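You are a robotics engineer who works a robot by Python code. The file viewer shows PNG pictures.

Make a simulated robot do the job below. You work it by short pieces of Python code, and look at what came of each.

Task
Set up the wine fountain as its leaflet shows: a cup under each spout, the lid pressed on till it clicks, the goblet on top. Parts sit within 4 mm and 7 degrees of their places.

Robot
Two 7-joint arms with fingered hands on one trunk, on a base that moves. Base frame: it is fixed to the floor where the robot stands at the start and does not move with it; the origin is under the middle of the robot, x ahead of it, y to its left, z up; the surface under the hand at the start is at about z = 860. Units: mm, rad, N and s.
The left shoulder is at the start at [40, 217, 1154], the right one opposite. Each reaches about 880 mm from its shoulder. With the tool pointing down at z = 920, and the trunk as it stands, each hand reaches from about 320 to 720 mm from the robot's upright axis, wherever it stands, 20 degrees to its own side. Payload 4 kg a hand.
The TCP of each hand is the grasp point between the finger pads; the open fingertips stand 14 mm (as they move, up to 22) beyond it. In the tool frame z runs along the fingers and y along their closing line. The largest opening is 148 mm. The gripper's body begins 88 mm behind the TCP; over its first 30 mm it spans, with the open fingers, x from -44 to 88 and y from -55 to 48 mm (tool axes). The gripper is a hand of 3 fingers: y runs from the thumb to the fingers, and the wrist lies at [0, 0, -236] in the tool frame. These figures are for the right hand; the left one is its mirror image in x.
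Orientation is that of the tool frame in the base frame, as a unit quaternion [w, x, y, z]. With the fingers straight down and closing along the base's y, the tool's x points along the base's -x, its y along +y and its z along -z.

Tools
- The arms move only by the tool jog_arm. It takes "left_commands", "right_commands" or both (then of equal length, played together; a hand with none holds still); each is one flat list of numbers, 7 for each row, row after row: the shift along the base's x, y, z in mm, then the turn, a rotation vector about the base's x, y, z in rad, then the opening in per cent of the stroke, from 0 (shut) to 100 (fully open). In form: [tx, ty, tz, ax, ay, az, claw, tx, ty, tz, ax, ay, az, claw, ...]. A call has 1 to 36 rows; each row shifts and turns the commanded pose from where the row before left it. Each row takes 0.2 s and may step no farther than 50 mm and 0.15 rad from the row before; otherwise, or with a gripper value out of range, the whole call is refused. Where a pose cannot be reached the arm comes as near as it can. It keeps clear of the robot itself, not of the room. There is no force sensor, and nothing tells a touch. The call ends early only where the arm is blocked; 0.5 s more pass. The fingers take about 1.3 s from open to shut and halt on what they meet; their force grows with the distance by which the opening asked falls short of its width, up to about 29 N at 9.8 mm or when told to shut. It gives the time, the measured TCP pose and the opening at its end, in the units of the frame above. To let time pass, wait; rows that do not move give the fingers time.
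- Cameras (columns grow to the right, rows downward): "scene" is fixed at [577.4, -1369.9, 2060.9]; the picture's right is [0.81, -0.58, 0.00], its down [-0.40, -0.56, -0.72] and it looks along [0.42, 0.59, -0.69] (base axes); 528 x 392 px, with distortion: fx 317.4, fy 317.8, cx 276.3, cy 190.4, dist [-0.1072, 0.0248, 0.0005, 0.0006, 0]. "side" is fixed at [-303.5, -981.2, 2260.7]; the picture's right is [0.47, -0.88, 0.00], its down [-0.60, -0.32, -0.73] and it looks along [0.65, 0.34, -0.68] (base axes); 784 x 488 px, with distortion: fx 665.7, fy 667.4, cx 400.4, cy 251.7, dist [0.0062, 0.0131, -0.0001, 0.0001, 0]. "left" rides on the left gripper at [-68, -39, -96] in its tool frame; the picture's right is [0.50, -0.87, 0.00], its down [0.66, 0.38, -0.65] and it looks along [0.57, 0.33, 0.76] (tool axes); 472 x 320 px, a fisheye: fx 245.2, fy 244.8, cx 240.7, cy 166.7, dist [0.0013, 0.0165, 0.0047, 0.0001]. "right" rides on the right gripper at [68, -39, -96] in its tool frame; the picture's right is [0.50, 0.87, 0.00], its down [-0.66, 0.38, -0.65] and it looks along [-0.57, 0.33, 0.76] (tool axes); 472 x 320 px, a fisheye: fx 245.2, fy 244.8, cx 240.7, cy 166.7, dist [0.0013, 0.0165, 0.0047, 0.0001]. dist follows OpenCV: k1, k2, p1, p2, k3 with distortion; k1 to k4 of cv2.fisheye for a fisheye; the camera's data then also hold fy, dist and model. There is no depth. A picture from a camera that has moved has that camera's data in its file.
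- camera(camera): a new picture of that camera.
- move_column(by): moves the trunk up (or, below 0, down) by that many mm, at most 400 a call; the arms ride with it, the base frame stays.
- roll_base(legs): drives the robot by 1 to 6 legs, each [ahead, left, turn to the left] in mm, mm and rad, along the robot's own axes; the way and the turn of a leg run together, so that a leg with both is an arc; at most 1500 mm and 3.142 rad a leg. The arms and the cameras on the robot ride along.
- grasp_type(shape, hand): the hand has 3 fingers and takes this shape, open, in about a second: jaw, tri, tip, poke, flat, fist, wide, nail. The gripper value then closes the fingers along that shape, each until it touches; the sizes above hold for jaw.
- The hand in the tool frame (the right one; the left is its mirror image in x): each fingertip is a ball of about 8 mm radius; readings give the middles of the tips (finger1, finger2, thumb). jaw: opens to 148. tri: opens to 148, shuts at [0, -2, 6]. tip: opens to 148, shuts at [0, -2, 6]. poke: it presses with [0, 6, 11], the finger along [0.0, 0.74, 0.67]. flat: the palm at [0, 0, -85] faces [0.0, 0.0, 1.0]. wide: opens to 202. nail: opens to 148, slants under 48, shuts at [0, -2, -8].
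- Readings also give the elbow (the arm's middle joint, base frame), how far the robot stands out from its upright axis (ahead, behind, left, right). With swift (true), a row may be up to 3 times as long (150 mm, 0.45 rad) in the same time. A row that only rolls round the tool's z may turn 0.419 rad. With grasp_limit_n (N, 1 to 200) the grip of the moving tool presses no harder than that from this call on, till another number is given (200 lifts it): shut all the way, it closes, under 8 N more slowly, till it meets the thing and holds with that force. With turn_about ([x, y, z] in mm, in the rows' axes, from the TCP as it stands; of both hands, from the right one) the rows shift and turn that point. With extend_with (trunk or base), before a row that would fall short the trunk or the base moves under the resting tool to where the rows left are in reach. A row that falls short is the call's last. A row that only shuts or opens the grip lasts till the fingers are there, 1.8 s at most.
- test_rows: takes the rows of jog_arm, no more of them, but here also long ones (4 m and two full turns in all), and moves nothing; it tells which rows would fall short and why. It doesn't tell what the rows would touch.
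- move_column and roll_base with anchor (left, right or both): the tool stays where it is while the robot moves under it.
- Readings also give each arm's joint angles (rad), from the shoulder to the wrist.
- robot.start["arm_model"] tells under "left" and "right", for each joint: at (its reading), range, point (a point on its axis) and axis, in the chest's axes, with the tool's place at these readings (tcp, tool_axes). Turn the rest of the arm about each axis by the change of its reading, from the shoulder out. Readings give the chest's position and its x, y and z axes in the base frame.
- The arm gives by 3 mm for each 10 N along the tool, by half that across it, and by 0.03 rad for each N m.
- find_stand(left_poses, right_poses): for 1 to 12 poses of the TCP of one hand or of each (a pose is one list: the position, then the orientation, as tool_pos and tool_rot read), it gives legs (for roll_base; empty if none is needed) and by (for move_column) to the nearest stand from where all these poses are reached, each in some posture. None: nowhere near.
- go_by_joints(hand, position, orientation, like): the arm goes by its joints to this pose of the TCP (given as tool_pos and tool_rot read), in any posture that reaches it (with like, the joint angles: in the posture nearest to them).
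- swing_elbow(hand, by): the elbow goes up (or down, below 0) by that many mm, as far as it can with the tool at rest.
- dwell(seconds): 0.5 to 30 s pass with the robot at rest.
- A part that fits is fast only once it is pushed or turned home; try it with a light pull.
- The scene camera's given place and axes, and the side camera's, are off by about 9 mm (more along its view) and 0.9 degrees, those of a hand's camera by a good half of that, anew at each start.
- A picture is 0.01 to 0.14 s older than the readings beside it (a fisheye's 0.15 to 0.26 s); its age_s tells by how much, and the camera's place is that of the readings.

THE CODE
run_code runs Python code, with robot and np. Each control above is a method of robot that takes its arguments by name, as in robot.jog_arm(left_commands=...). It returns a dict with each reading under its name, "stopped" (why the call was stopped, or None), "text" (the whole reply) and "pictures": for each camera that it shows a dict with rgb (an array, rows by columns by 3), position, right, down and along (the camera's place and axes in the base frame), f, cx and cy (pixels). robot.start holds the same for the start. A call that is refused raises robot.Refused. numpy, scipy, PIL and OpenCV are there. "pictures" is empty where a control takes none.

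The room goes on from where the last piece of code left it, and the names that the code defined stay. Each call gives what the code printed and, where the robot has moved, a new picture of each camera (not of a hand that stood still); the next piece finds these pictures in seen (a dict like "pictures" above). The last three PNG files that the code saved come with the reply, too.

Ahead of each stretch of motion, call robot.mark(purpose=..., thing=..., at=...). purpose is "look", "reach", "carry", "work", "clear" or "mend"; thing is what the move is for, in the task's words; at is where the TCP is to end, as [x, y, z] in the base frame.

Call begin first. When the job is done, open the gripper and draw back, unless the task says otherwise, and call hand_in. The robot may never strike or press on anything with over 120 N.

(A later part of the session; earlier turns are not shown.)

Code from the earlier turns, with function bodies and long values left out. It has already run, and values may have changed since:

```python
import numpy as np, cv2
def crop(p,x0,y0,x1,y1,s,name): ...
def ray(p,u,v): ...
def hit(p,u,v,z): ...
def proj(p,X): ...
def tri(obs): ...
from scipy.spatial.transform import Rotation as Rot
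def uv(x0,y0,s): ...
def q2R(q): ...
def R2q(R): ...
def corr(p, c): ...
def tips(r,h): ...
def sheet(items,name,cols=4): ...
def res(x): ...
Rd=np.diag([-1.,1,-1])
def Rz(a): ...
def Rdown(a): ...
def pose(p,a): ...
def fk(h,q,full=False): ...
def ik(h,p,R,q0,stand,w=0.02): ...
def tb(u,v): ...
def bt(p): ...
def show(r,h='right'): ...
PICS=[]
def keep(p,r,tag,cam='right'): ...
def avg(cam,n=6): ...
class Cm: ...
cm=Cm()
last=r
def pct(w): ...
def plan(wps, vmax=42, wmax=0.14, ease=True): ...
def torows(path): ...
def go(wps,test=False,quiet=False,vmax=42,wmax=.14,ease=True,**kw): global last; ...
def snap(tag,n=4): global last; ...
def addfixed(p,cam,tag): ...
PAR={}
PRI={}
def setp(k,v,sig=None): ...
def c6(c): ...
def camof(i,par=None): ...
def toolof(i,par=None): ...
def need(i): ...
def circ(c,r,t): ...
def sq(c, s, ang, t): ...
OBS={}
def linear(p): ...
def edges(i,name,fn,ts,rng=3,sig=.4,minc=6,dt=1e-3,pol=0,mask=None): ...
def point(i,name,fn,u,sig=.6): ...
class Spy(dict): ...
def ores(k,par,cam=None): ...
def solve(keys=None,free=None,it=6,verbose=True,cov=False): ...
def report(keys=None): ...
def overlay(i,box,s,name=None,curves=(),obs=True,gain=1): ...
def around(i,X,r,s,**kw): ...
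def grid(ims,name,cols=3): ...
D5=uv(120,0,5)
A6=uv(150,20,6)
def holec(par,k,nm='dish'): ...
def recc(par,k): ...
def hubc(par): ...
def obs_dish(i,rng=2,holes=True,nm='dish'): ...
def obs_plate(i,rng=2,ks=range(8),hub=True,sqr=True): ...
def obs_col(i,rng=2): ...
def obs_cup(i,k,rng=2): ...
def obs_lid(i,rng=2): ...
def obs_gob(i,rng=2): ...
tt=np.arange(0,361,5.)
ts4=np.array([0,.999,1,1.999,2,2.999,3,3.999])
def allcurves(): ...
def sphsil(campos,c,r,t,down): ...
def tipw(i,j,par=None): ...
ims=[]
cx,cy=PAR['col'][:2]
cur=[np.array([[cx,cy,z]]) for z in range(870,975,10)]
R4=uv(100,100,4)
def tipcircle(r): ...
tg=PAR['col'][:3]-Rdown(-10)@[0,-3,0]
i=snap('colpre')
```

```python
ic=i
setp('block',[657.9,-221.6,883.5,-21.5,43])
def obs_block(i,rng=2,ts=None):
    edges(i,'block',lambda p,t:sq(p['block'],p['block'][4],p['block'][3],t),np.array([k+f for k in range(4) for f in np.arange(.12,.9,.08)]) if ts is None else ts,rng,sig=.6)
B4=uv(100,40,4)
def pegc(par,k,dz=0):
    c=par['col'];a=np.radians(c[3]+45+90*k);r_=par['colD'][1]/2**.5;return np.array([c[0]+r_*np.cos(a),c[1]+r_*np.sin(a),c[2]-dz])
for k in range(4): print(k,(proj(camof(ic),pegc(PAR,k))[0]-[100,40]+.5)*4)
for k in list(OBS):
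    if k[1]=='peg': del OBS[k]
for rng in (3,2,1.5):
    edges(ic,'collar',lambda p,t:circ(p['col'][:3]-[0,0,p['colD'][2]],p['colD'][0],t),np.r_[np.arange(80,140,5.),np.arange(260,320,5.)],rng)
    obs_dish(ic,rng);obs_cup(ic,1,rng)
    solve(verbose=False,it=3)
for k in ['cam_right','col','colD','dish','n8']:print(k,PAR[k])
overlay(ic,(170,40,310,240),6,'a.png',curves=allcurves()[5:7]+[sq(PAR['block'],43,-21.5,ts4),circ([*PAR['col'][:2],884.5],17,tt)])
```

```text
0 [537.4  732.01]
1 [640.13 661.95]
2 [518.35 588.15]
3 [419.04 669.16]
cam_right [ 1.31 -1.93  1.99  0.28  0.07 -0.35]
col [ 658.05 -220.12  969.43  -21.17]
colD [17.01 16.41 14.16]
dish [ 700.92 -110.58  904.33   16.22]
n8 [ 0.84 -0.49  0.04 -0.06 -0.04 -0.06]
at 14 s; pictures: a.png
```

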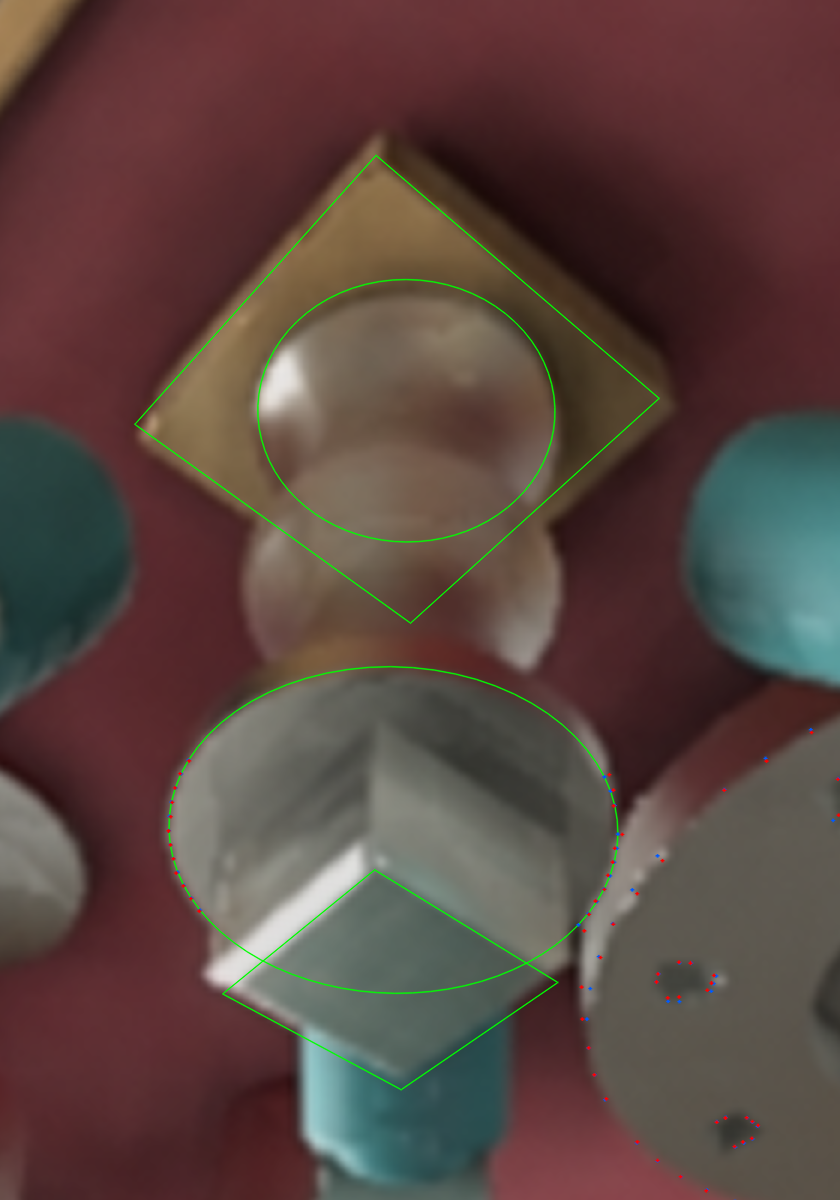

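```python
def hold(g,n=1,**kw):
    global last
    r=robot.jog_arm(right_commands=[0,0,0,0,0,0,float(g)]*n,**kw);cm.g=g;last=r;show(r);print('   tips',r['right_fingertips'],tipcircle(r));return r
go([(cm.p+[0,-1,0],None,pct(38))],quiet=True)
hold(0,grasp_limit_n=20);ig=snap('colgrip')
robot.mark(purpose='carry',thing='column',at=[518,-421,952])
go([(cm.p+[0,0,18],None,None,9),(cm.p+[0,0,50],None,None,25)]);il=snap('collift');print(last['right_fingertips'])
grid([overlay(k,(160,40,320,240),4,obs=False) for k in (ic,ig,il)],'a.png')
```

```text
t 16.0 stop None pos [656.3, -220.0, 942.7] yaw,ty,tx [-9.87  0.11  0.01] w 17.5 q [1.906, 1.775, -1.972, 1.848, -2.234, 1.834, 1.553] chest [217.9, 257.0, 1224.3]
   tips [[11.9, 8.5, 5.2], [-14.4, 7.6, 5.6], [0.7, -12.8, 4.1]] (array([-1.03,  1.71]), np.float64(14.608937546811914), np.float64(4.966666666666667))
t 17.5 stop None pos [657.2, -219.0, 994.4] yaw,ty,tx [-9.87  0.11  0.01] w 17.2 q [1.979, 1.777, -1.873, 1.861, -2.328, 2.079, 1.431] chest [220.2, 257.1, 1228.3]
   err [-1.23  0.63  1.4 ] [0.01 0.11 0.13]
[[11.9, 8.5, 5.2], [-14.4, 7.6, 5.6], [0.7, -12.8, 4.1]]
at 17 s; pictures: scene, right, side, a.png
```

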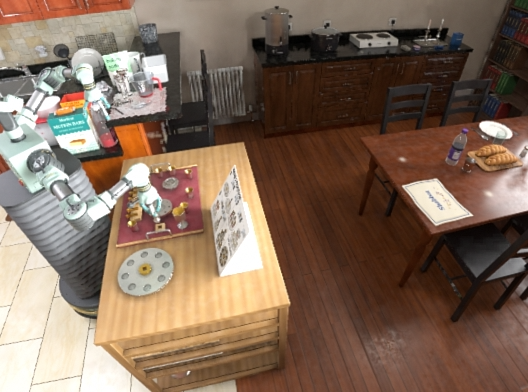

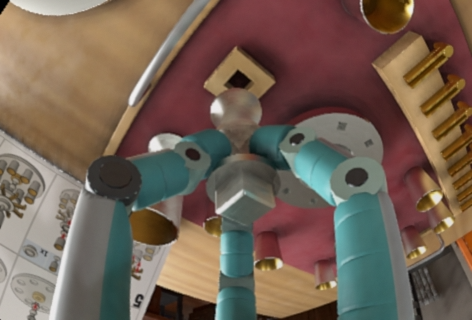

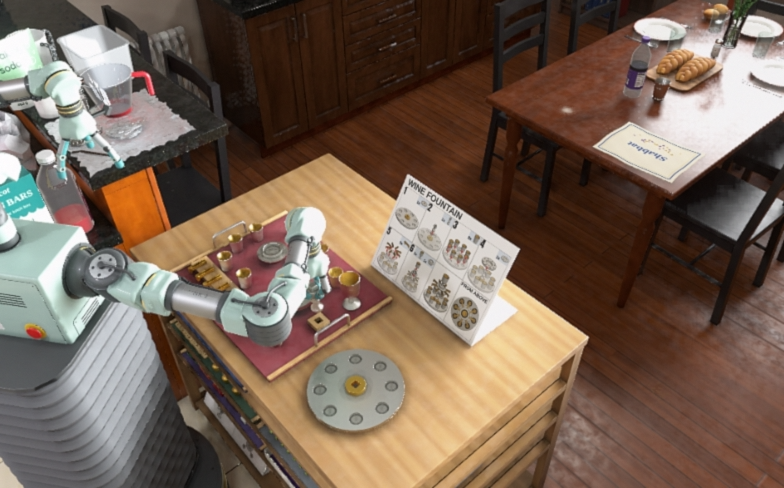

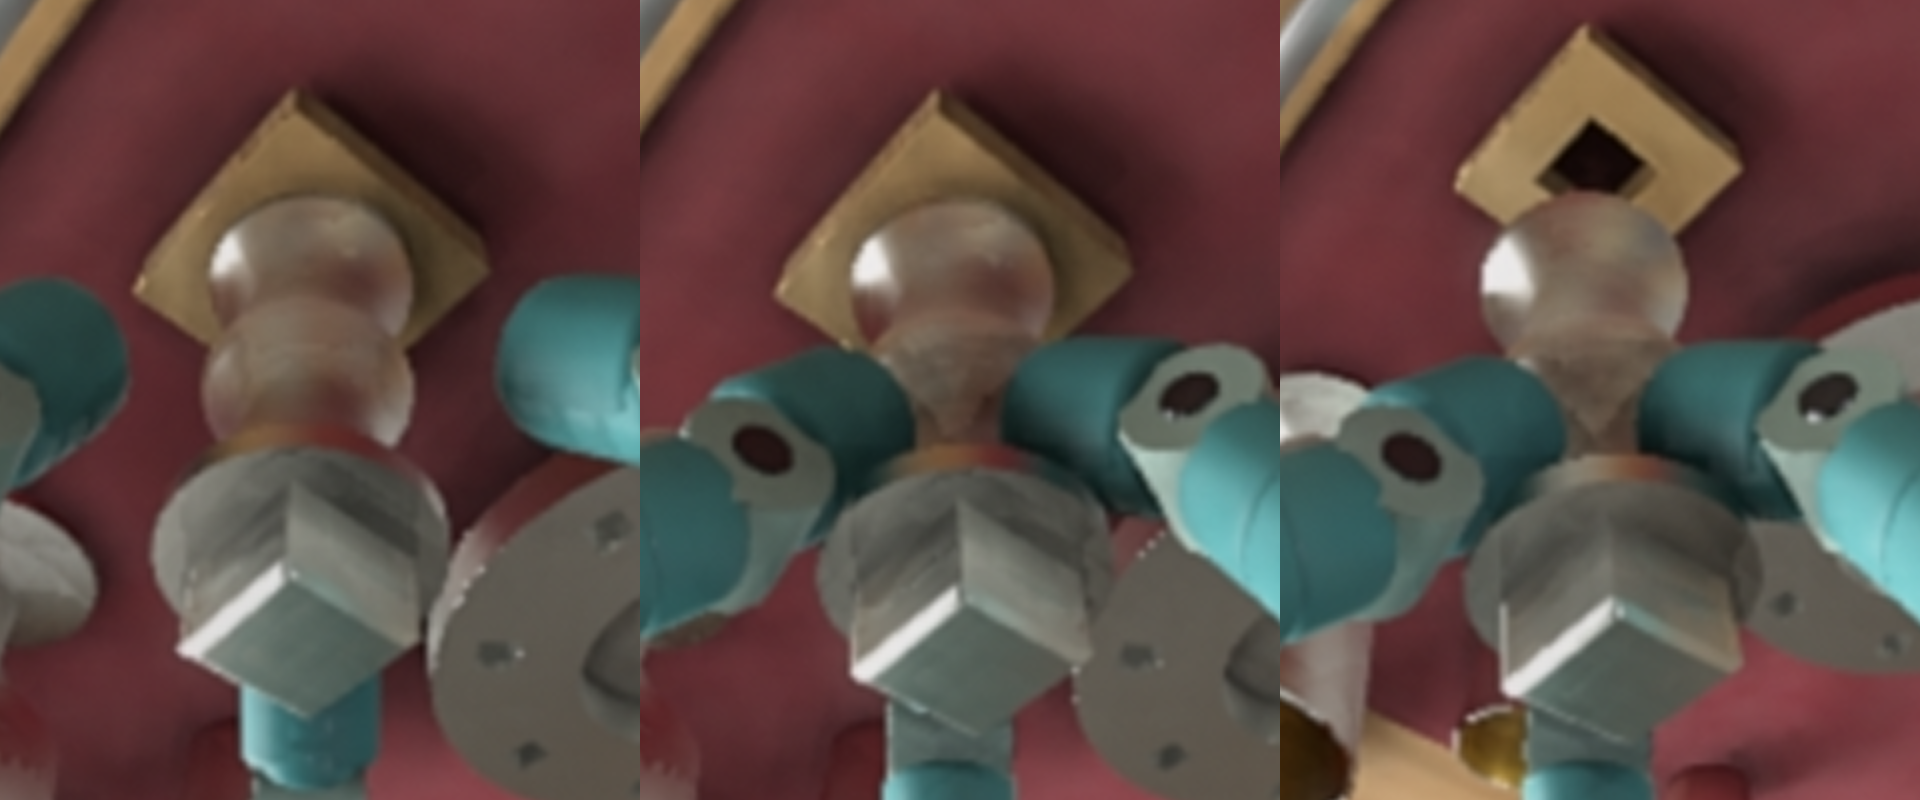

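```python
def rodr(v): return cv2.Rodrigues(np.radians(np.array(v,float)))[0]
def body(par,nm,i,X):
    # body pose is kept in a hand frame with z up (tool frame turned by Rd): [x,y,z,tilt x,tilt y,yaw]
    tp,tR=toolof(i,par);b=par[nm];Rh=tR@Rd
    return tp+(b[:3]+X@(rodr([b[3],b[4],0])@rodr([0,0,b[5]])).T)@Rh.T
def inhand(i,pw,yaw):
    tp,tR=toolof(i);Rh=tR@Rd;e=Rot.from_matrix(Rh.T@Rz(yaw)).as_euler('zyx',degrees=True)
    return np.r_[Rh.T@(np.array(pw)-tp),e[2],e[1],e[0]]
def bodypose(nm,i):
    O=body(PAR,nm,i,np.zeros((1,3)))[0];return O,(body(PAR,nm,i,np.eye(3))-O).T
b0=inhand(ic,PAR['col'][:3]-[0,0,PAR['colD'][2]],PAR['col'][3]);print(b0)
setp('cb0',b0,[.2,.2,.2,.1,.1,3]);setp('cb1',b0+[0,0,1,0,0,0]);setp('cS',[-68,17.,17.7,12.6,15.8,13.8]) # flange z, r, peg side, chamfer z, top side, top z
F4=uv(160,40,4)
def pv(par,k,top):
    s_=par['cS'];r_=(s_[4] if top else s_[2])/2**.5;a=np.radians(45+90*k);return np.array([[r_*np.cos(a),r_*np.sin(a),s_[5] if top else s_[3]]])
def pb(par,k):
    r_=par['cS'][2]/2**.5;a=np.radians(45+90*k);return np.array([[r_*np.cos(a),r_*np.sin(a),0]])
pts={ic:('cb0',{(3,0):(178,650),(1,0):(420,640),(0,1):(309,718),(2,1):(291,583),'b':(292,484)}),
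     il:('cb1',{(3,0):(1502-1280,690),(1,0):(1742-1280,663),(0,1):(1628-1280,742),(2,1):(1620-1280,617),'b':(1612-1280,512)})}
ks=[]
for i,(nm,d) in pts.items():
    for k,q in d.items():
        fn=(lambda p,nm=nm,i=i:body(p,nm,i,pb(p,2))[0]) if k=='b' else (lambda p,nm=nm,i=i,k=k:body(p,nm,i,pv(p,*k))[0])
        point(i,'h_pv%s'%str(k),fn,F4(*q),.7)
hk=lambda:[k for k in OBS if k[1].startswith('h_')]
setp('cb1',b0+[0,0,1,0,0,0],[5,5,5,5,5,5]);PRI['cS']=(PAR['cS'].copy(),np.array([5,.3,.5,1,1,1]))
def obs_colh(i,nm,rng):
    edges(i,'h_collar',lambda p,t:body(p,nm,i,circ([0,0,0],17.,t)),np.r_[np.arange(95,150,5.),np.arange(270,325,5.)]+10,rng,minc=3)
    edges(i,'h_flange',lambda p,t:body(p,nm,i,circ([0,0,p['cS'][0]],p['cS'][1],t)),np.arange(125,320,6.),rng,minc=3)
for rng in (4,3,2,1.5):
    obs_colh(ic,'cb0',min(rng,2));obs_colh(il,'cb1',rng)
    solve(hk(),['cb0','cb1','cS'],verbose=rng==1.5)
grid([overlay(k,(180,70,300,240),6) for k in (ic,il)],'a.png',2)
```

```text
[  0.06  -0.94  12.43   0.06  -0.06 -11.25]
cS [-66.26  16.9   17.69  12.45  15.54  13.62] +- [0.38 0.06 0.25 0.25 0.35 0.25]
cb0 [  0.07  -0.92  12.48   0.12  -0.05 -10.88] +- [0.13 0.07 0.13 0.07 0.09 0.74]
cb1 [ 2.15 -0.16 13.8  -2.62  2.11 -5.66] +- [0.34 0.23 0.41 0.2  0.27 1.59]
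at 17 s; pictures: a.png
```

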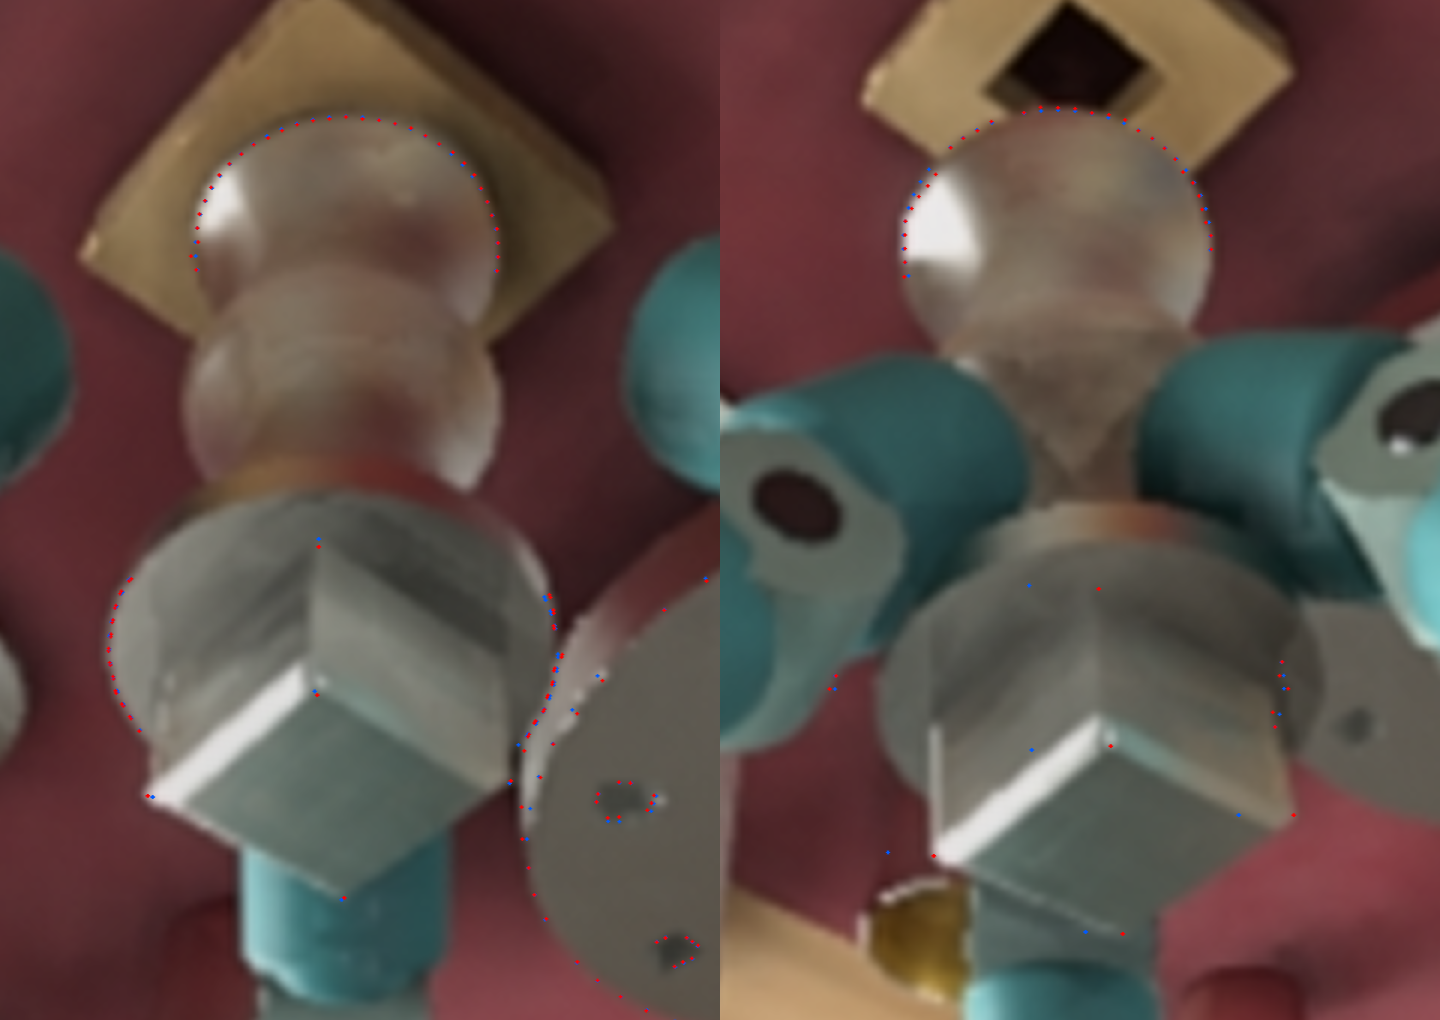

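```python
del OBS[(il,'h_collar')]
solve(hk(),['cb1'],it=20)
for rng in (2,1.5):
    obs_colh(il,'cb1',rng)
    solve(hk(),['cb0','cb1','cS'],verbose=rng==1.5)
O,Rb_=bodypose('cb1',il);print(O,Rb_[:,2],O+Rb_@[0,0,-84],toolof(il)[0])
overlay(il,(180,70,300,240),6,'a.png',curves=[body(PAR,'cb1',il,circ([0,0,0],17,tt))]);
```

```text
cb1 [  0.26   2.48  14.03  -5.04   0.63 -11.82] +- [0.52 0.34 0.6  0.25 0.32 0.79]
cS [-66.56  16.89  17.88  12.19  15.52  13.33] +- [0.36 0.06 0.19 0.23 0.37 0.23]
cb0 [  0.13  -0.89  12.52   0.13  -0.05 -10.89] +- [0.13 0.07 0.13 0.07 0.09 0.73]
cb1 [  0.59   2.66  14.26  -5.08   0.86 -11.53] +- [0.21 0.13 0.19 0.16 0.22 0.81]
[ 658.26 -216.49 1008.66] [0.03 0.08 1.  ] [ 655.59 -223.58  925.  ] [ 657.2 -219.   994.4]
at 17 s; pictures: a.png
```

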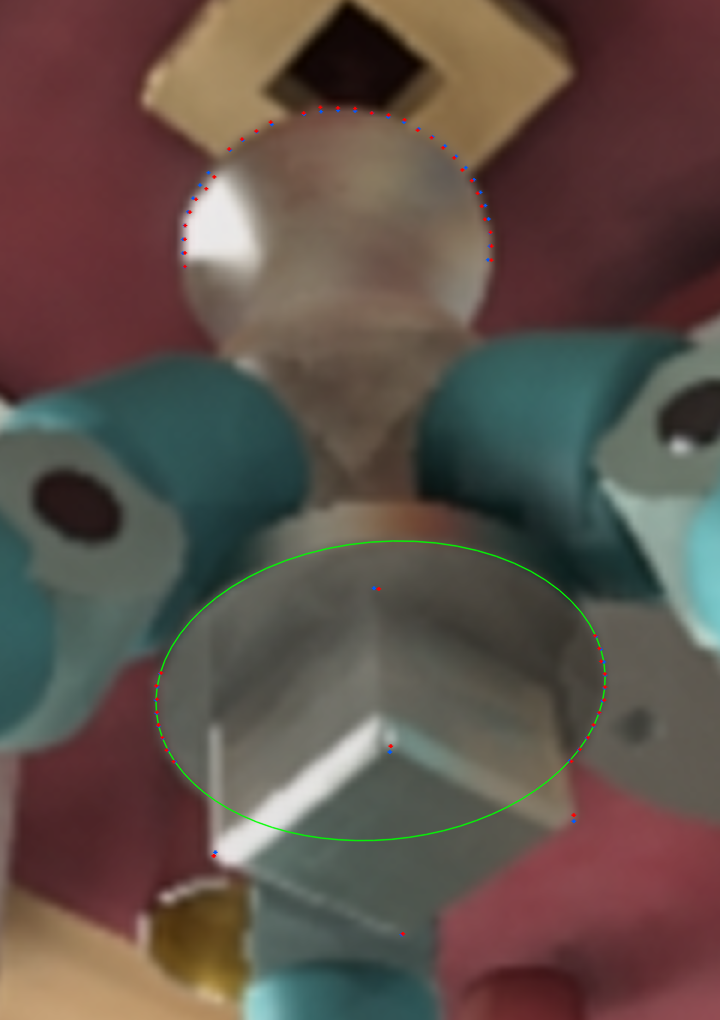

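```python
cm.t=np.zeros(2)
def Rof(y,t): return Rz(y)@rodr([t[0],t[1],0])@Rd
def W(p=None,y=None,g=None,v=None,t=None): return dict(p=p,y=y,g=g,v=v,t=t)
def plan(wps,vmax=42,wmax=0.135,ease=True):
    pts=[np.r_[cm.p,cm.yaw,cm.t,cm.g]];cost=[]
    for w in wps:
        a=pts[-1];b=a.copy()
        if w['p'] is not None: b[:3]=w['p']
        if w['y'] is not None: b[3]=w['y']
        if w['t'] is not None: b[4:6]=w['t']
        if w['g'] is not None: b[6]=w['g']
        cost.append(max(np.linalg.norm(b[:3]-a[:3])/(w['v'] or vmax),np.radians(np.linalg.norm(b[3:6]-a[3:6]))/wmax,1e-3));pts.append(b)
    out=[]
    for i,c in enumerate(cost):
        n=max(1,int(np.ceil(c-1e-6)));fr=list(np.arange(1,n+1)/n)
        if ease and n>=2:
            e0=(i==0);e1=(i==len(cost)-1)
            m=int(np.ceil(c+0.5*e0+0.5*e1));s_=np.ones(m)
            if e0: s_[0]=.5
            if e1: s_[-1]=.5
            fr=list(np.cumsum(s_)/s_.sum())
        out+=[pts[i]+(pts[i+1]-pts[i])*f for f in fr]
    return out
def torows(path):
    p,R=cm.p.copy(),cm.R.copy();rows=[]
    for s_ in path:
        R2=Rof(s_[3],s_[4:6]);rv=Rot.from_matrix(R2@R.T).as_rotvec()
        rows.append([*map(float,s_[:3]-p),*map(float,rv),float(np.clip(s_[6],0,100))]);p,R=s_[:3].copy(),R2
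    return rows,p,R
ERR=[]
def go(wps,test=False,quiet=False,vmax=42,wmax=.135,ease=True,**kw):
    global last
    path=plan(wps,vmax,wmax,ease)
    if test:
        rows,p,R=torows(path[:36]);t=robot.test_rows(right_commands=sum(rows,[]));print(len(path),t['text']);return t
    while path:
        part,path=path[:36],path[36:]
        rows,p,R=torows(part)
        r=robot.jog_arm(right_commands=sum(rows,[]),**kw);last=r
        cm.p,cm.R,cm.yaw,cm.t,cm.g=p,R,part[-1][3],part[-1][4:6].copy(),part[-1][6]
        e=np.array(r['right_tool_pos'])-cm.p;ERR.append(e)
        if r['stopped'] or np.linalg.norm(e)>8: print('STOPPED',r['stopped'],e,r['text']);raise RuntimeError('stopped')
    if not quiet: print('t',r['clock'],'pos',r['right_tool_pos'],'yaw %.1f'%cm.yaw,'w',r['right_gripper_width'],'err',e,np.degrees(Rot.from_matrix(q2R(r['right_tool_rot'])@cm.R.T).as_rotvec()),'q',np.array(r['right_joint angles']),'chest',r['chest position'][2])
    return r
def target(nm,local,world,yaw):
    # hand pose that puts the body upright, its local point at world, at that yaw
    b=PAR[nm];t=-b[3:5];y=yaw-b[5];Rh=Rz(y)@rodr([t[0],t[1],0])
    off=Rh@(b[:3]+rodr([b[3],b[4],0])@rodr([0,0,b[5]])@np.array(local,float))
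    return np.array(world)-off,y,t
H=hubc(PAR);print(H)
p,y,t=target('cb1',[0,0,-83.5],H+[0,0,32],PAR['plate'][3]-45);print(p,y,t)
mid=(cm.p+p)/2+[0,0,12]
go([W(mid,(y+cm.yaw)/2,t=t/2),W(p,y,t=t)]);i1=snap('colhub1')
overlay(i1,(0,0,472,320),2.5,'a.png',curves=allcurves()[1:3]+allcurves()[15:23]+[sq(hubc(PAR),PAR['plateD'][4],PAR['plate'][3]+45,ts4),body(PAR,'cb1',i1,circ([0,0,0],17,tt)),body(PAR,'cb1',i1,circ([0,0,-66.56],16.9,tt))]);
```

```text
[ 518.9  -421.11  892.28]
[ 518.47 -422.47  993.33] -2.3286811973352695 [ 5.08 -0.86]
t 19.6 pos [518.5, -421.0, 992.3] yaw -2.3 w 16.9 err [ 0.03  1.47 -1.03] [0.1  0.15 0.04] q [ 1.71  2.09 -1.57  1.37 -2.29  2.09  0.49] chest 1222.0
at 20 s; pictures: scene, right, side, a.png
```

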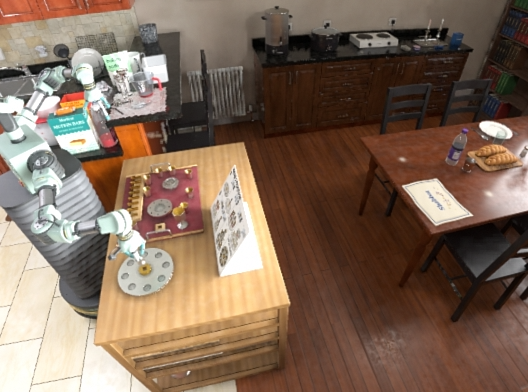

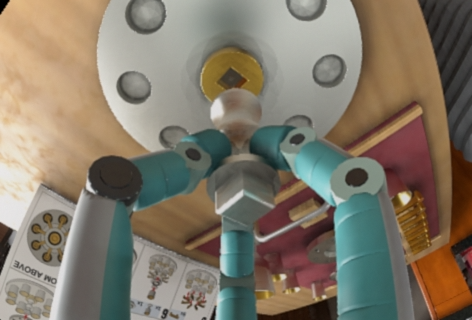

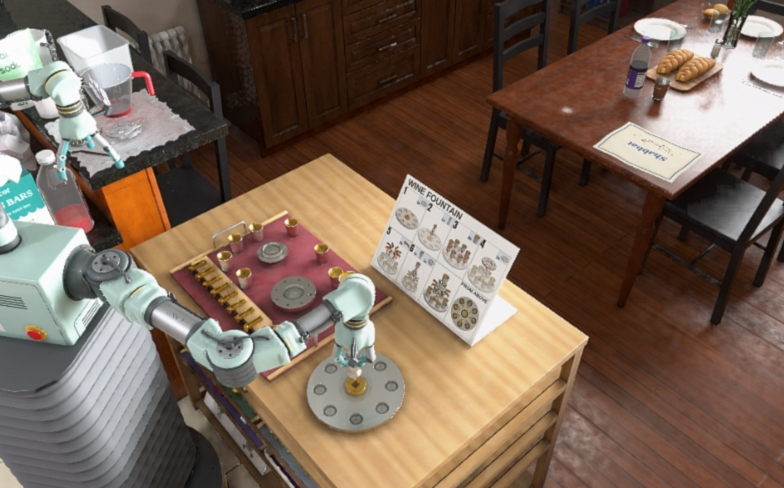

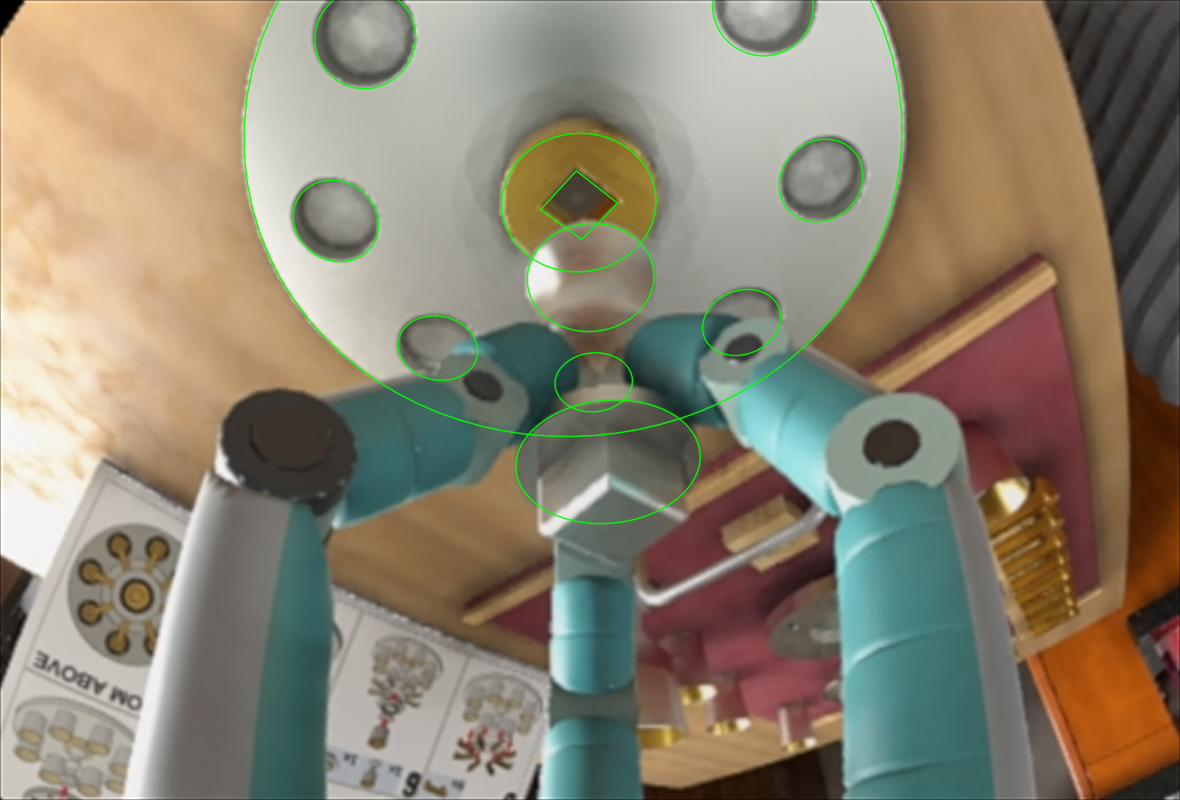

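```python
def maskobs(i,names,f):
    for k in list(OBS):
        if k[0]==i and any(k[1].startswith(n) for n in names):
            o=OBS[k];ok=f(o['uv'])
            if ok.sum()==0: del OBS[k];continue
            for a in ('ts','uv','n'): o[a]=o[a][ok]
sk=lambda:[k for k in OBS if not k[1].startswith('h_')]
def colmask(i,nm):
    c=proj(camof(i),body(PAR,nm,i,np.array([[0,0,-66.5]])))[0]
    return lambda u:(np.linalg.norm(u-c,axis=1)>28)&(u[:,1]<125)
for rng in (2,1.5):
    obs_plate(i1,rng);maskobs(i1,['plO','rec','hub'],colmask(i1,'cb1'))
    solve(sk(),verbose=False,it=3)
for k in ['cam_right','plate','plateD','n%d'%i1]:print(k,PAR[k])
setp('cb2',PAR['cb1'],[.5,.5,.3,1,1,.3])
obs_colh(i1,'cb2',1.5);solve([k for k in hk() if k[0]==i1],['cb2'])
O,Rb_=bodypose('cb2',i1);print('peg-hub',O+Rb_@[0,0,-83.5]-hubc(PAR),'axis',np.degrees(Rb_[:2,2]),'yaw',np.degrees(np.arctan2(Rb_[1,0],Rb_[0,0])),PAR['plate'][3]-45)
overlay(i1,(180,30,300,200),7,'a.png');
```

```text
cam_right [ 0.74 -2.82  2.45  0.27  0.01 -0.31]
plate [ 518.31 -421.9   878.06   31.08]
plateD [121.98  89.87  16.98  25.74  18.07  13.84]
n11 [ 0.75  0.29 -0.63  0.06 -0.06 -0.02]
cb2 [  0.55   2.11  14.41  -5.33   1.14 -11.53] +- [0.22 0.16 0.17 0.17 0.22 0.3 ]
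peg-hub [ 0.78  1.86 30.81] axis [0.39 0.07] yaw -13.824142265476395 -13.915114135356177
at 20 s; pictures: a.png
```

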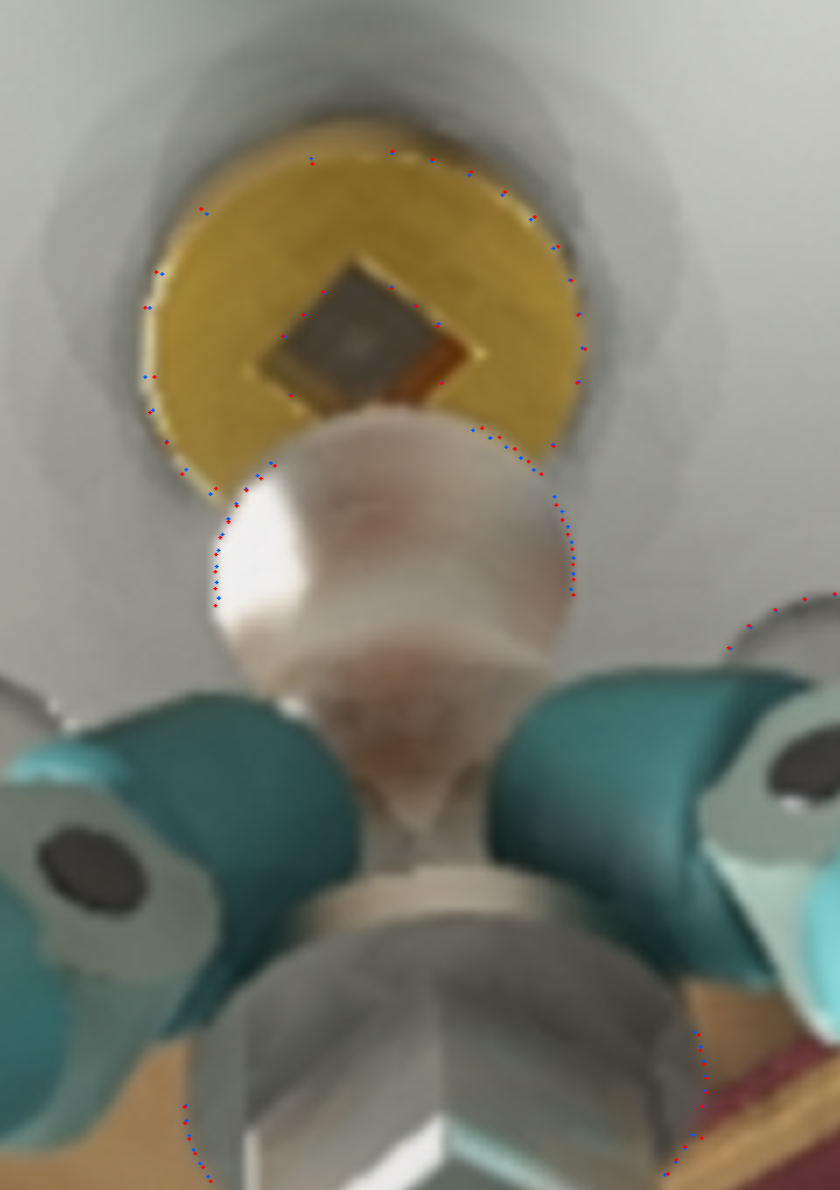

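```python
go([W(cm.p+[-.8,-1.9,-26.5],v=14)]);i2=snap('colhub2')
for rng in (2,1.5):
    obs_plate(i2,rng,sqr=False);maskobs(i2,['plO','rec','hub'],colmask(i2,'cb2'))
    solve(sk(),verbose=False,it=3)
setp('cb3',PAR['cb2'],[.5,.5,.3,1,1,.3])
for rng in (2,1.5): obs_colh(i2,'cb3',rng);solve([k for k in hk() if k[0]==i2],['cb3'],verbose=rng<2)
O,Rb_=bodypose('cb3',i2);print('peg-hub',O+Rb_@[0,0,-83.5]-hubc(PAR),'axis',np.degrees(Rb_[:2,2]),PAR['n%d'%i2])
overlay(i2,(180,50,300,200),7,'a.png',curves=[body(PAR,'cb3',i2,sq([0,0,-82.5],17.7,0,ts4)),sq(hubc(PAR),PAR['plateD'][4],PAR['plate'][3]+45,ts4)]);
```

```text
t 20.7 pos [517.4, -424.9, 967.3] yaw -2.3 w 16.9 err [-0.27 -0.53  0.47] [-0.01  0.05 -0.19] q [ 1.76  2.09 -1.66  1.36 -2.27  2.02  0.52] chest 1222.0
cb3 [ -0.51   1.79  13.06  -4.91   0.74 -11.53] +- [0.18 0.11 0.17 0.13 0.19 0.3 ]
peg-hub [-0.43 -1.26  5.61] axis [-0.14 -0.22] [ 0.72  0.4  -0.18  0.07 -0.07 -0.03]
at 21 s; pictures: scene, right, side, a.png
```

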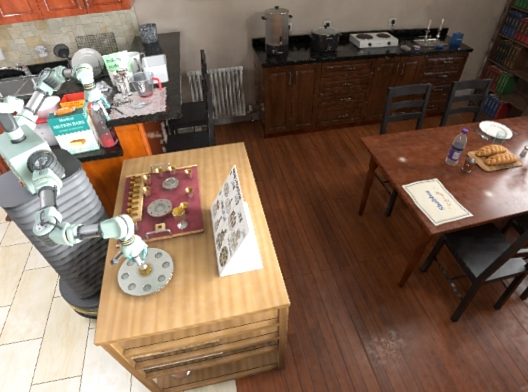

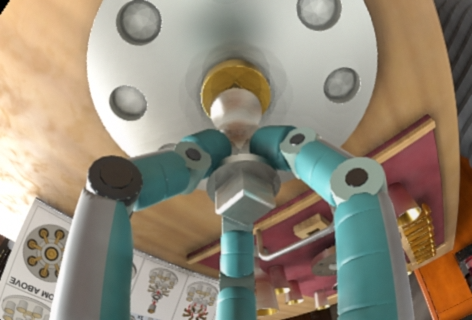

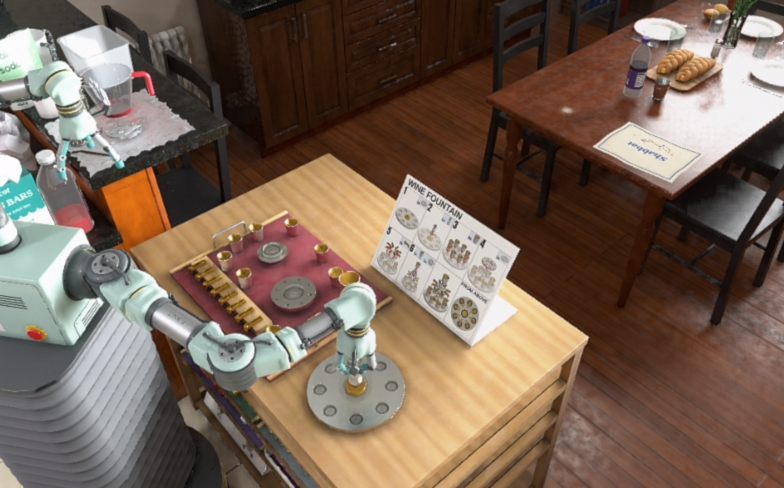

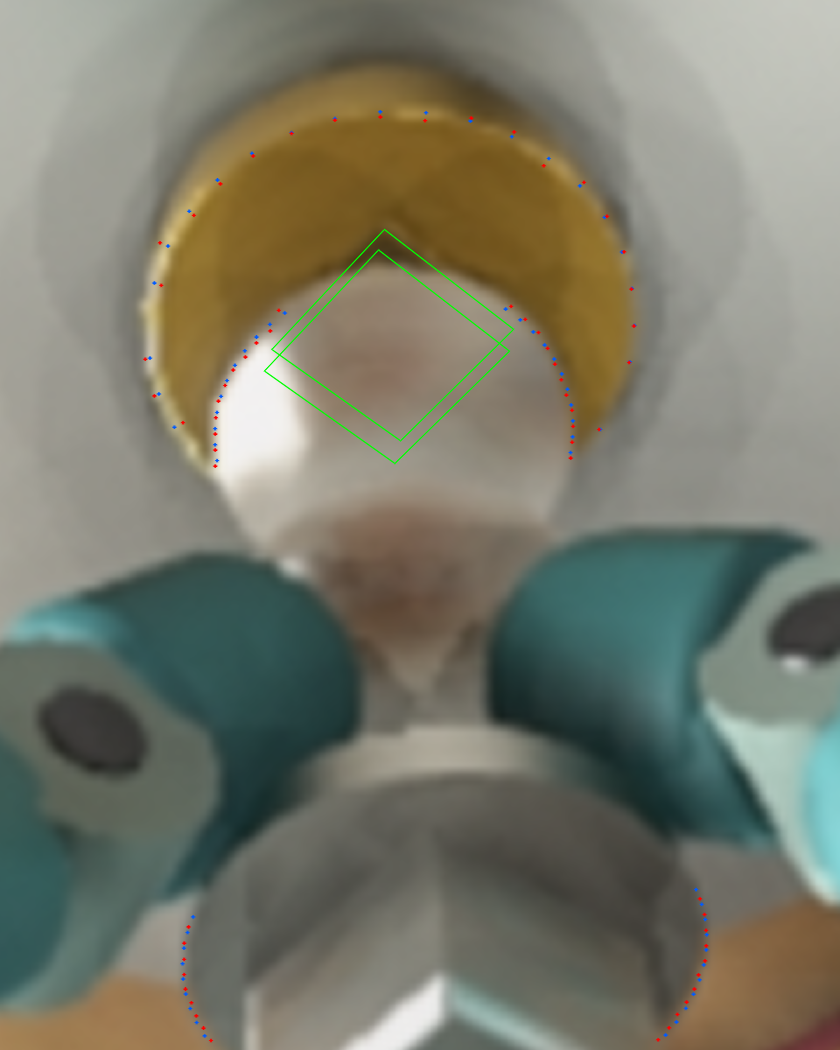

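```python
b0=inhand(ic,PAR['col'][:3]-[0,0,PAR['colD'][2]],PAR['col'][3]);setp('cb0',b0,[.15,.15,.15,.05,.05,3])
for k in hk():
    if k[0] in (i1,i2): del OBS[k]
solve(hk(),['cb0','cb1','cS'],verbose=False,it=10)
for rng in (2.5,1.5):
    for i in (il,i1,i2): obs_colh(i,'cb1',rng)
    solve(hk(),['cb0','cb1','cS'],verbose=rng<2)
O,Rb_=bodypose('cb1',i2);d=O+Rb_@[0,0,-83.5]-hubc(PAR);print('peg-hub',d,'axis',np.degrees(Rb_[:2,2]))
overlay(i2,(180,50,300,200),7,'a.png',curves=[body(PAR,'cb1',i2,sq([0,0,-82.5],17.7,0,ts4)),sq(hubc(PAR),PAR['plateD'][4],PAR['plate'][3]+45,ts4)]);
```

```text
cS [-66.63  16.87  17.86  12.1   15.54  13.16] +- [0.29 0.05 0.19 0.22 0.4  0.24]
cb0 [  0.25  -1.95  10.74   0.1   -0.06 -10.99] +- [0.1  0.06 0.11 0.04 0.05 0.72]
cb1 [  0.27   1.43  13.18  -4.94   1.08 -11.74] +- [0.17 0.1  0.15 0.12 0.18 0.79]
peg-hub [-0.15 -1.69  5.71] axis [ 0.2 -0.2]
at 21 s; pictures: a.png
```

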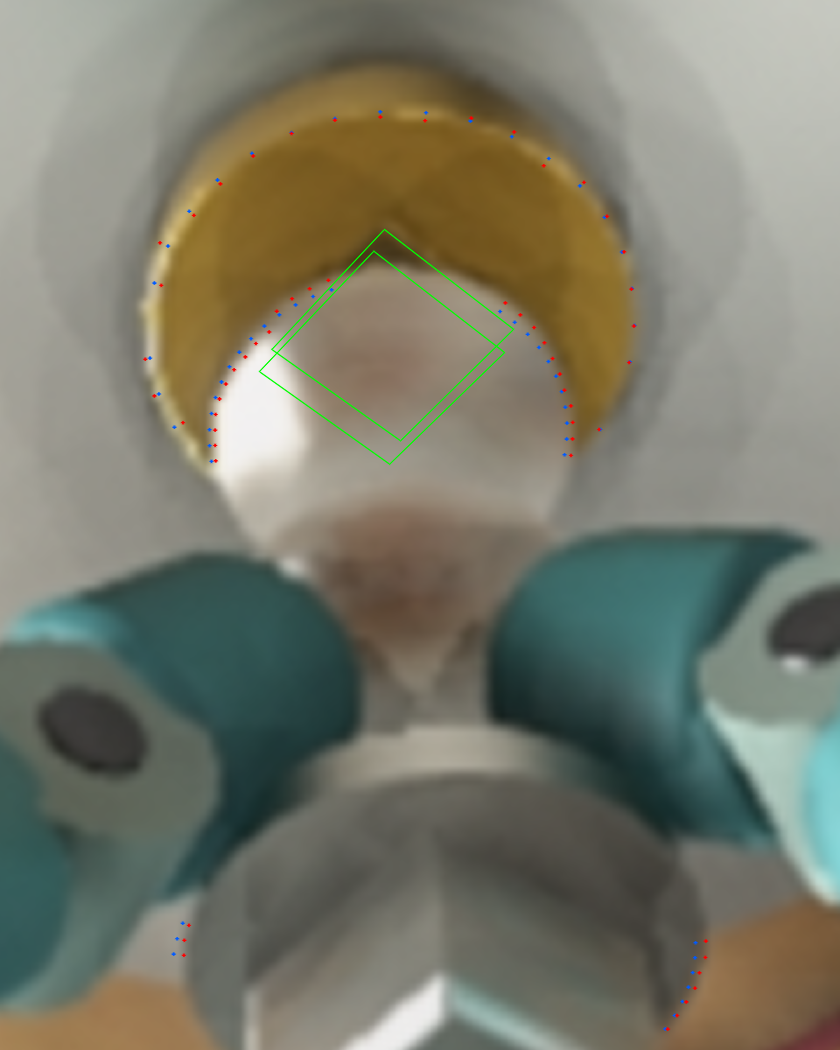

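```python
for i,p in enumerate(PICS):
    if p['cam']=='right':
        camof(i);print(i,p['tR'].T@(p['position']-p['tp']),np.degrees(Rot.from_matrix((p['tR'].T@p['_R'])@(PICS[0]['tR'].T@PICS[0]['_R']).T).as_rotvec()),p['age_s'])
def shiftbetween(i,j,box):
    x0,y0,x1,y1=box;a=cv2.cvtColor(PICS[i]['rgb'],cv2.COLOR_RGB2GRAY).astype(np.float32);b=cv2.cvtColor(PICS[j]['rgb'],cv2.COLOR_RGB2GRAY).astype(np.float32)
    return cv2.phaseCorrelate(a[y0:y1,x0:x1].copy(),b[y0:y1,x0:x1].copy())
print(shiftbetween(il,i1,(205,150,280,225)),shiftbetween(i1,i2,(205,150,280,225)),shiftbetween(il,i2,(90,155,140,200)))
grid([overlay(k,(200,80,285,230),7,obs=False) for k in (il,i1,i2)],'a.png')
```

```text
0 [ 66.9 -39.9 -96.1] [0. 0. 0.] 0.228
1 [ 66.79 -38.71 -96.44] [0.11 0.04 0.  ] 0.22
2 [ 66.41 -39.51 -95.68] [-0.09 -0.01  0.03] 0.232
3 [ 66.67 -38.   -94.19] [ 0.05  0.09 -0.01] 0.221
4 [ 66.38 -39.77 -96.8 ] [ 0.03 -0.01  0.12] 0.217
5 [ 67.4  -39.26 -94.76] [-0.01 -0.09 -0.14] 0.216
8 [ 67.07 -38.55 -95.36] [-0.04  0.   -0.05] 0.216
9 [ 64.91 -37.57 -94.96] [-0.17 -0.06 -0.05] 0.215
10 [ 66.54 -39.27 -94.76] [-0.09 -0.08 -0.04] 0.214
11 [ 67.4  -39.29 -96.36] [0.13 0.02 0.04] 0.23
12 [ 67.57 -39.16 -95.38] [ 0.04  0.19 -0.11] 0.23
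((0.7459775188692532, 0.9395765875457656), 0.6565162882486979) ((0.3613023404174598, 0.42752481604602366), 0.83275632748074) ((0.5771482267943107, 0.17600471740829704), 0.9109525898827446)
at 21 s; pictures: a.png
```

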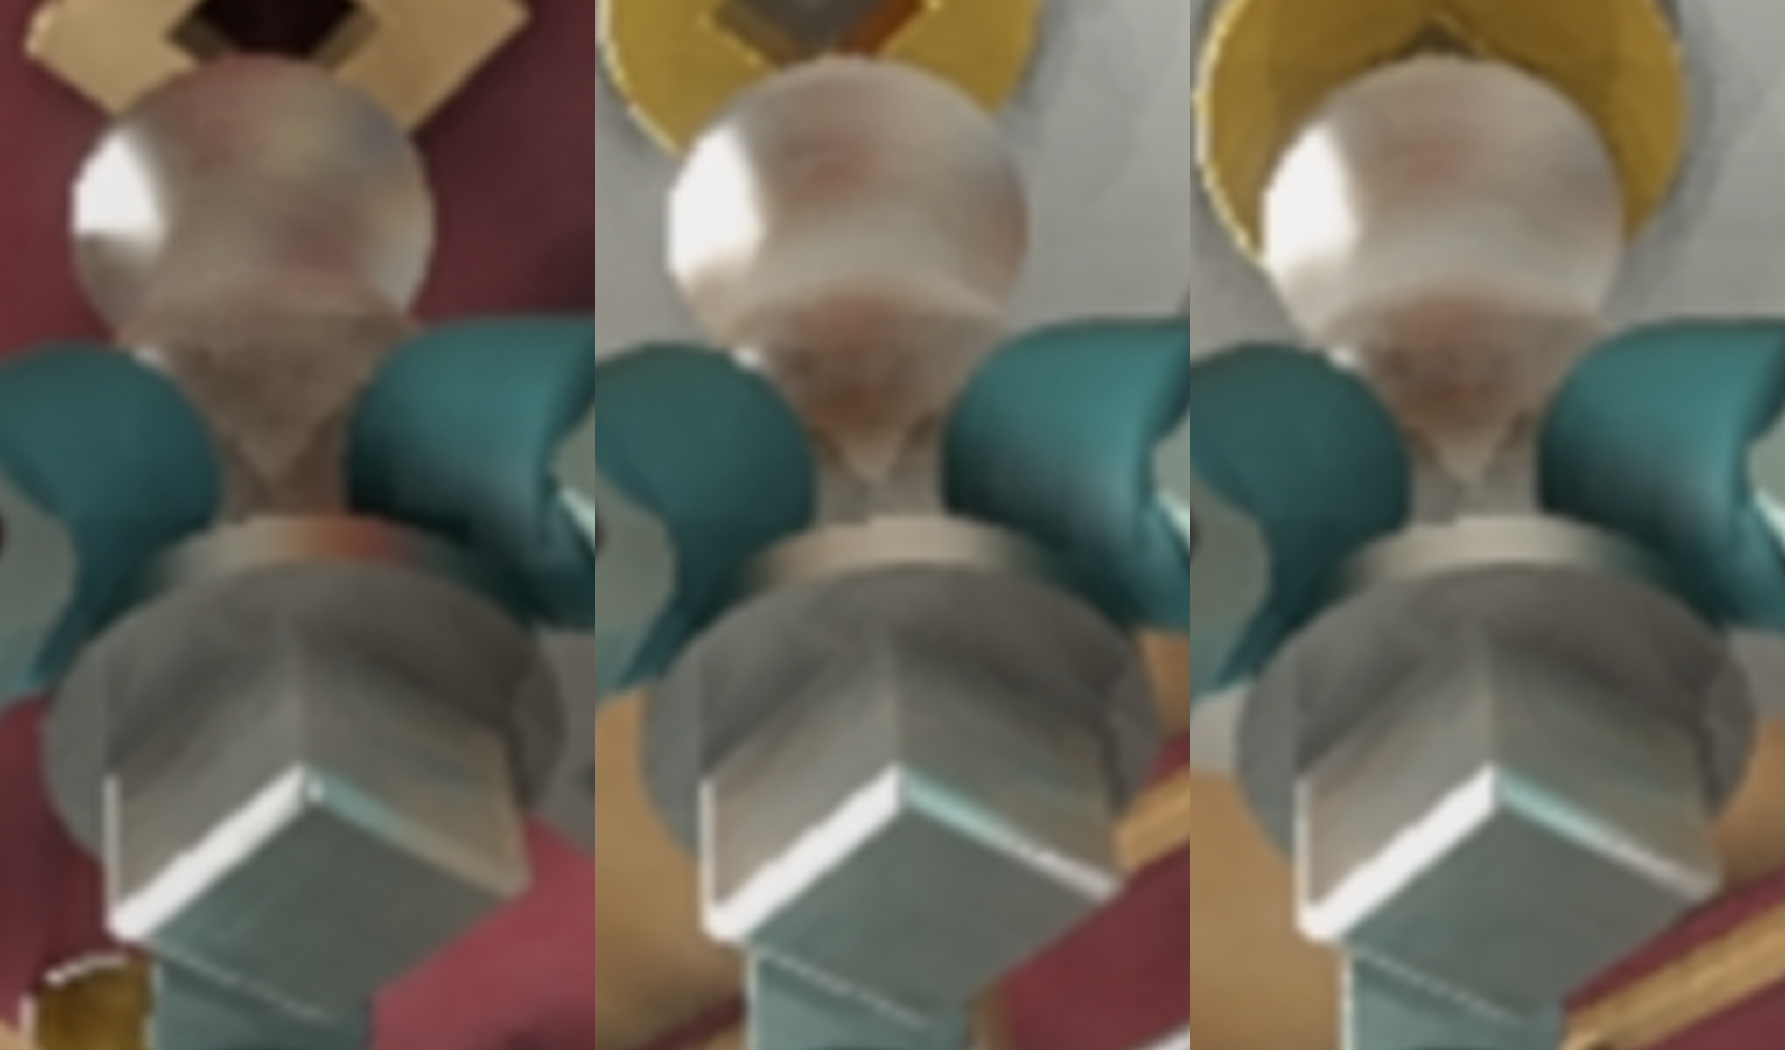

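```python
RP=[p for p in PICS if p['cam']=='right']
MNT_p=np.mean([p['tR'].T@(p['position']-p['tp']) for p in RP],0)
MNT_R=Rot.from_matrix([p['tR'].T@p['_R'] for p in RP]).mean().as_matrix()
def fuse(p):
    R=np.stack([p['right'],p['down'],p['along']],1);U_,_,Vt=np.linalg.svd(R);R=U_@Vt
    p['raw']=(p['position'].copy(),R,p['tp'].copy(),p['tR'].copy())
    tR=Rot.from_matrix([p['tR'],R@MNT_R.T]).mean().as_matrix()
    tp=(p['tp']+p['position']-tR@MNT_p)/2
    p['tp'],p['tR']=tp,tR;p['position']=tp+tR@MNT_p;p['_R']=tR@MNT_R
for p in RP: fuse(p)
def snap(tag,n=4):
    global last
    rs=[robot.camera(camera='right') for i in range(n+1)]
    ps=[x['pictures']['right'] for x in rs[1:]]
    p=dict(ps[-1]);p['rgb']=np.clip(np.mean([q['rgb'].astype(float) for q in ps],0)+.5,0,255).astype(np.uint8)
    last=rs[-1];i=keep(p,last,tag);fuse(PICS[i]);PICS[i]['cmd']=(cm.p.copy(),cm.R.copy());need(i);return i
def need(i):
    if PICS[i]['cam']=='right' and 'n%d'%i not in PAR: setp('n%d'%i,np.zeros(6),[.45]*3+[.08]*3)
for k in list(PRI):
    if k[0]=='n': PRI[k]=(np.zeros(6),np.array([.45]*3+[.08]*3))
solve(sk(),verbose=False,it=8)
for k in PAR:
    if k[0]=='n' or k in('cam_right','plate','col','dish'): print(k,PAR[k])
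b0=inhand(ic,PAR['col'][:3]-[0,0,PAR['colD'][2]],PAR['col'][3]);setp('cb0',b0,[.15,.15,.15,.05,.05,3])
solve(hk(),['cb0','cb1','cS'],verbose=False,it=10)
for rng in (2.5,1.5):
    for i in (il,i1,i2): obs_colh(i,'cb1',rng)
    solve(hk(),['cb0','cb1','cS'],verbose=rng<2)
O,Rb_=bodypose('cb1',i2);d=O+Rb_@[0,0,-83.5]-hubc(PAR);print('peg-hub',d,'axis',np.degrees(Rb_[:2,2]))
overlay(i2,(180,50,300,200),7,'a.png',curves=[body(PAR,'cb1',i2,sq([0,0,-82.5],17.7,0,ts4)),sq(hubc(PAR),PAR['plateD'][4],PAR['plate'][3]+45,ts4)]);
```

```text
cam_right [ 0.58 -4.3   2.97  0.26 -0.01 -0.29]
dish [ 700.5  -112.13  902.15   16.15]
plate [ 517.71 -422.27  876.74   31.05]
col [ 657.43 -221.55  968.37  -21.17]
n0 [-0.12  0.03  0.5  -0.04 -0.03  0.05]
n1 [-0.74  0.03  0.39 -0.08  0.07  0.07]
n3 [ 0.38 -0.48 -0.1  -0.04 -0.04 -0.08]
n4 [-0.11  0.32 -0.1   0.09  0.06  0.06]
n5 [-0.59  0.04  0.13 -0.01 -0.05  0.05]
n2 [-0.23 -0.13 -0.16 -0.02  0.07 -0.07]
n8 [ 0.81 -0.39  0.06 -0.04 -0.03 -0.05]
n10 [0. 0. 0. 0. 0. 0.]
n11 [ 0.42 -0.06 -0.32  0.02 -0.04 -0.03]
n12 [ 0.25  0.61 -0.42  0.07 -0.02  0.  ]
cS [-66.88  16.84  17.91  12.14  15.5   13.28] +- [0.28 0.05 0.19 0.22 0.37 0.23]
cb0 [  0.    -2.73  10.37   0.06  -0.07 -11.01] +- [0.1  0.06 0.11 0.04 0.05 0.72]
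cb1 [ -0.15   1.52  12.63  -5.12   0.89 -11.66] +- [0.13 0.08 0.12 0.11 0.16 0.81]
peg-hub [-1.09 -1.65  5.26] axis [ 0.15 -0.  ]
at 21 s; pictures: a.png
```

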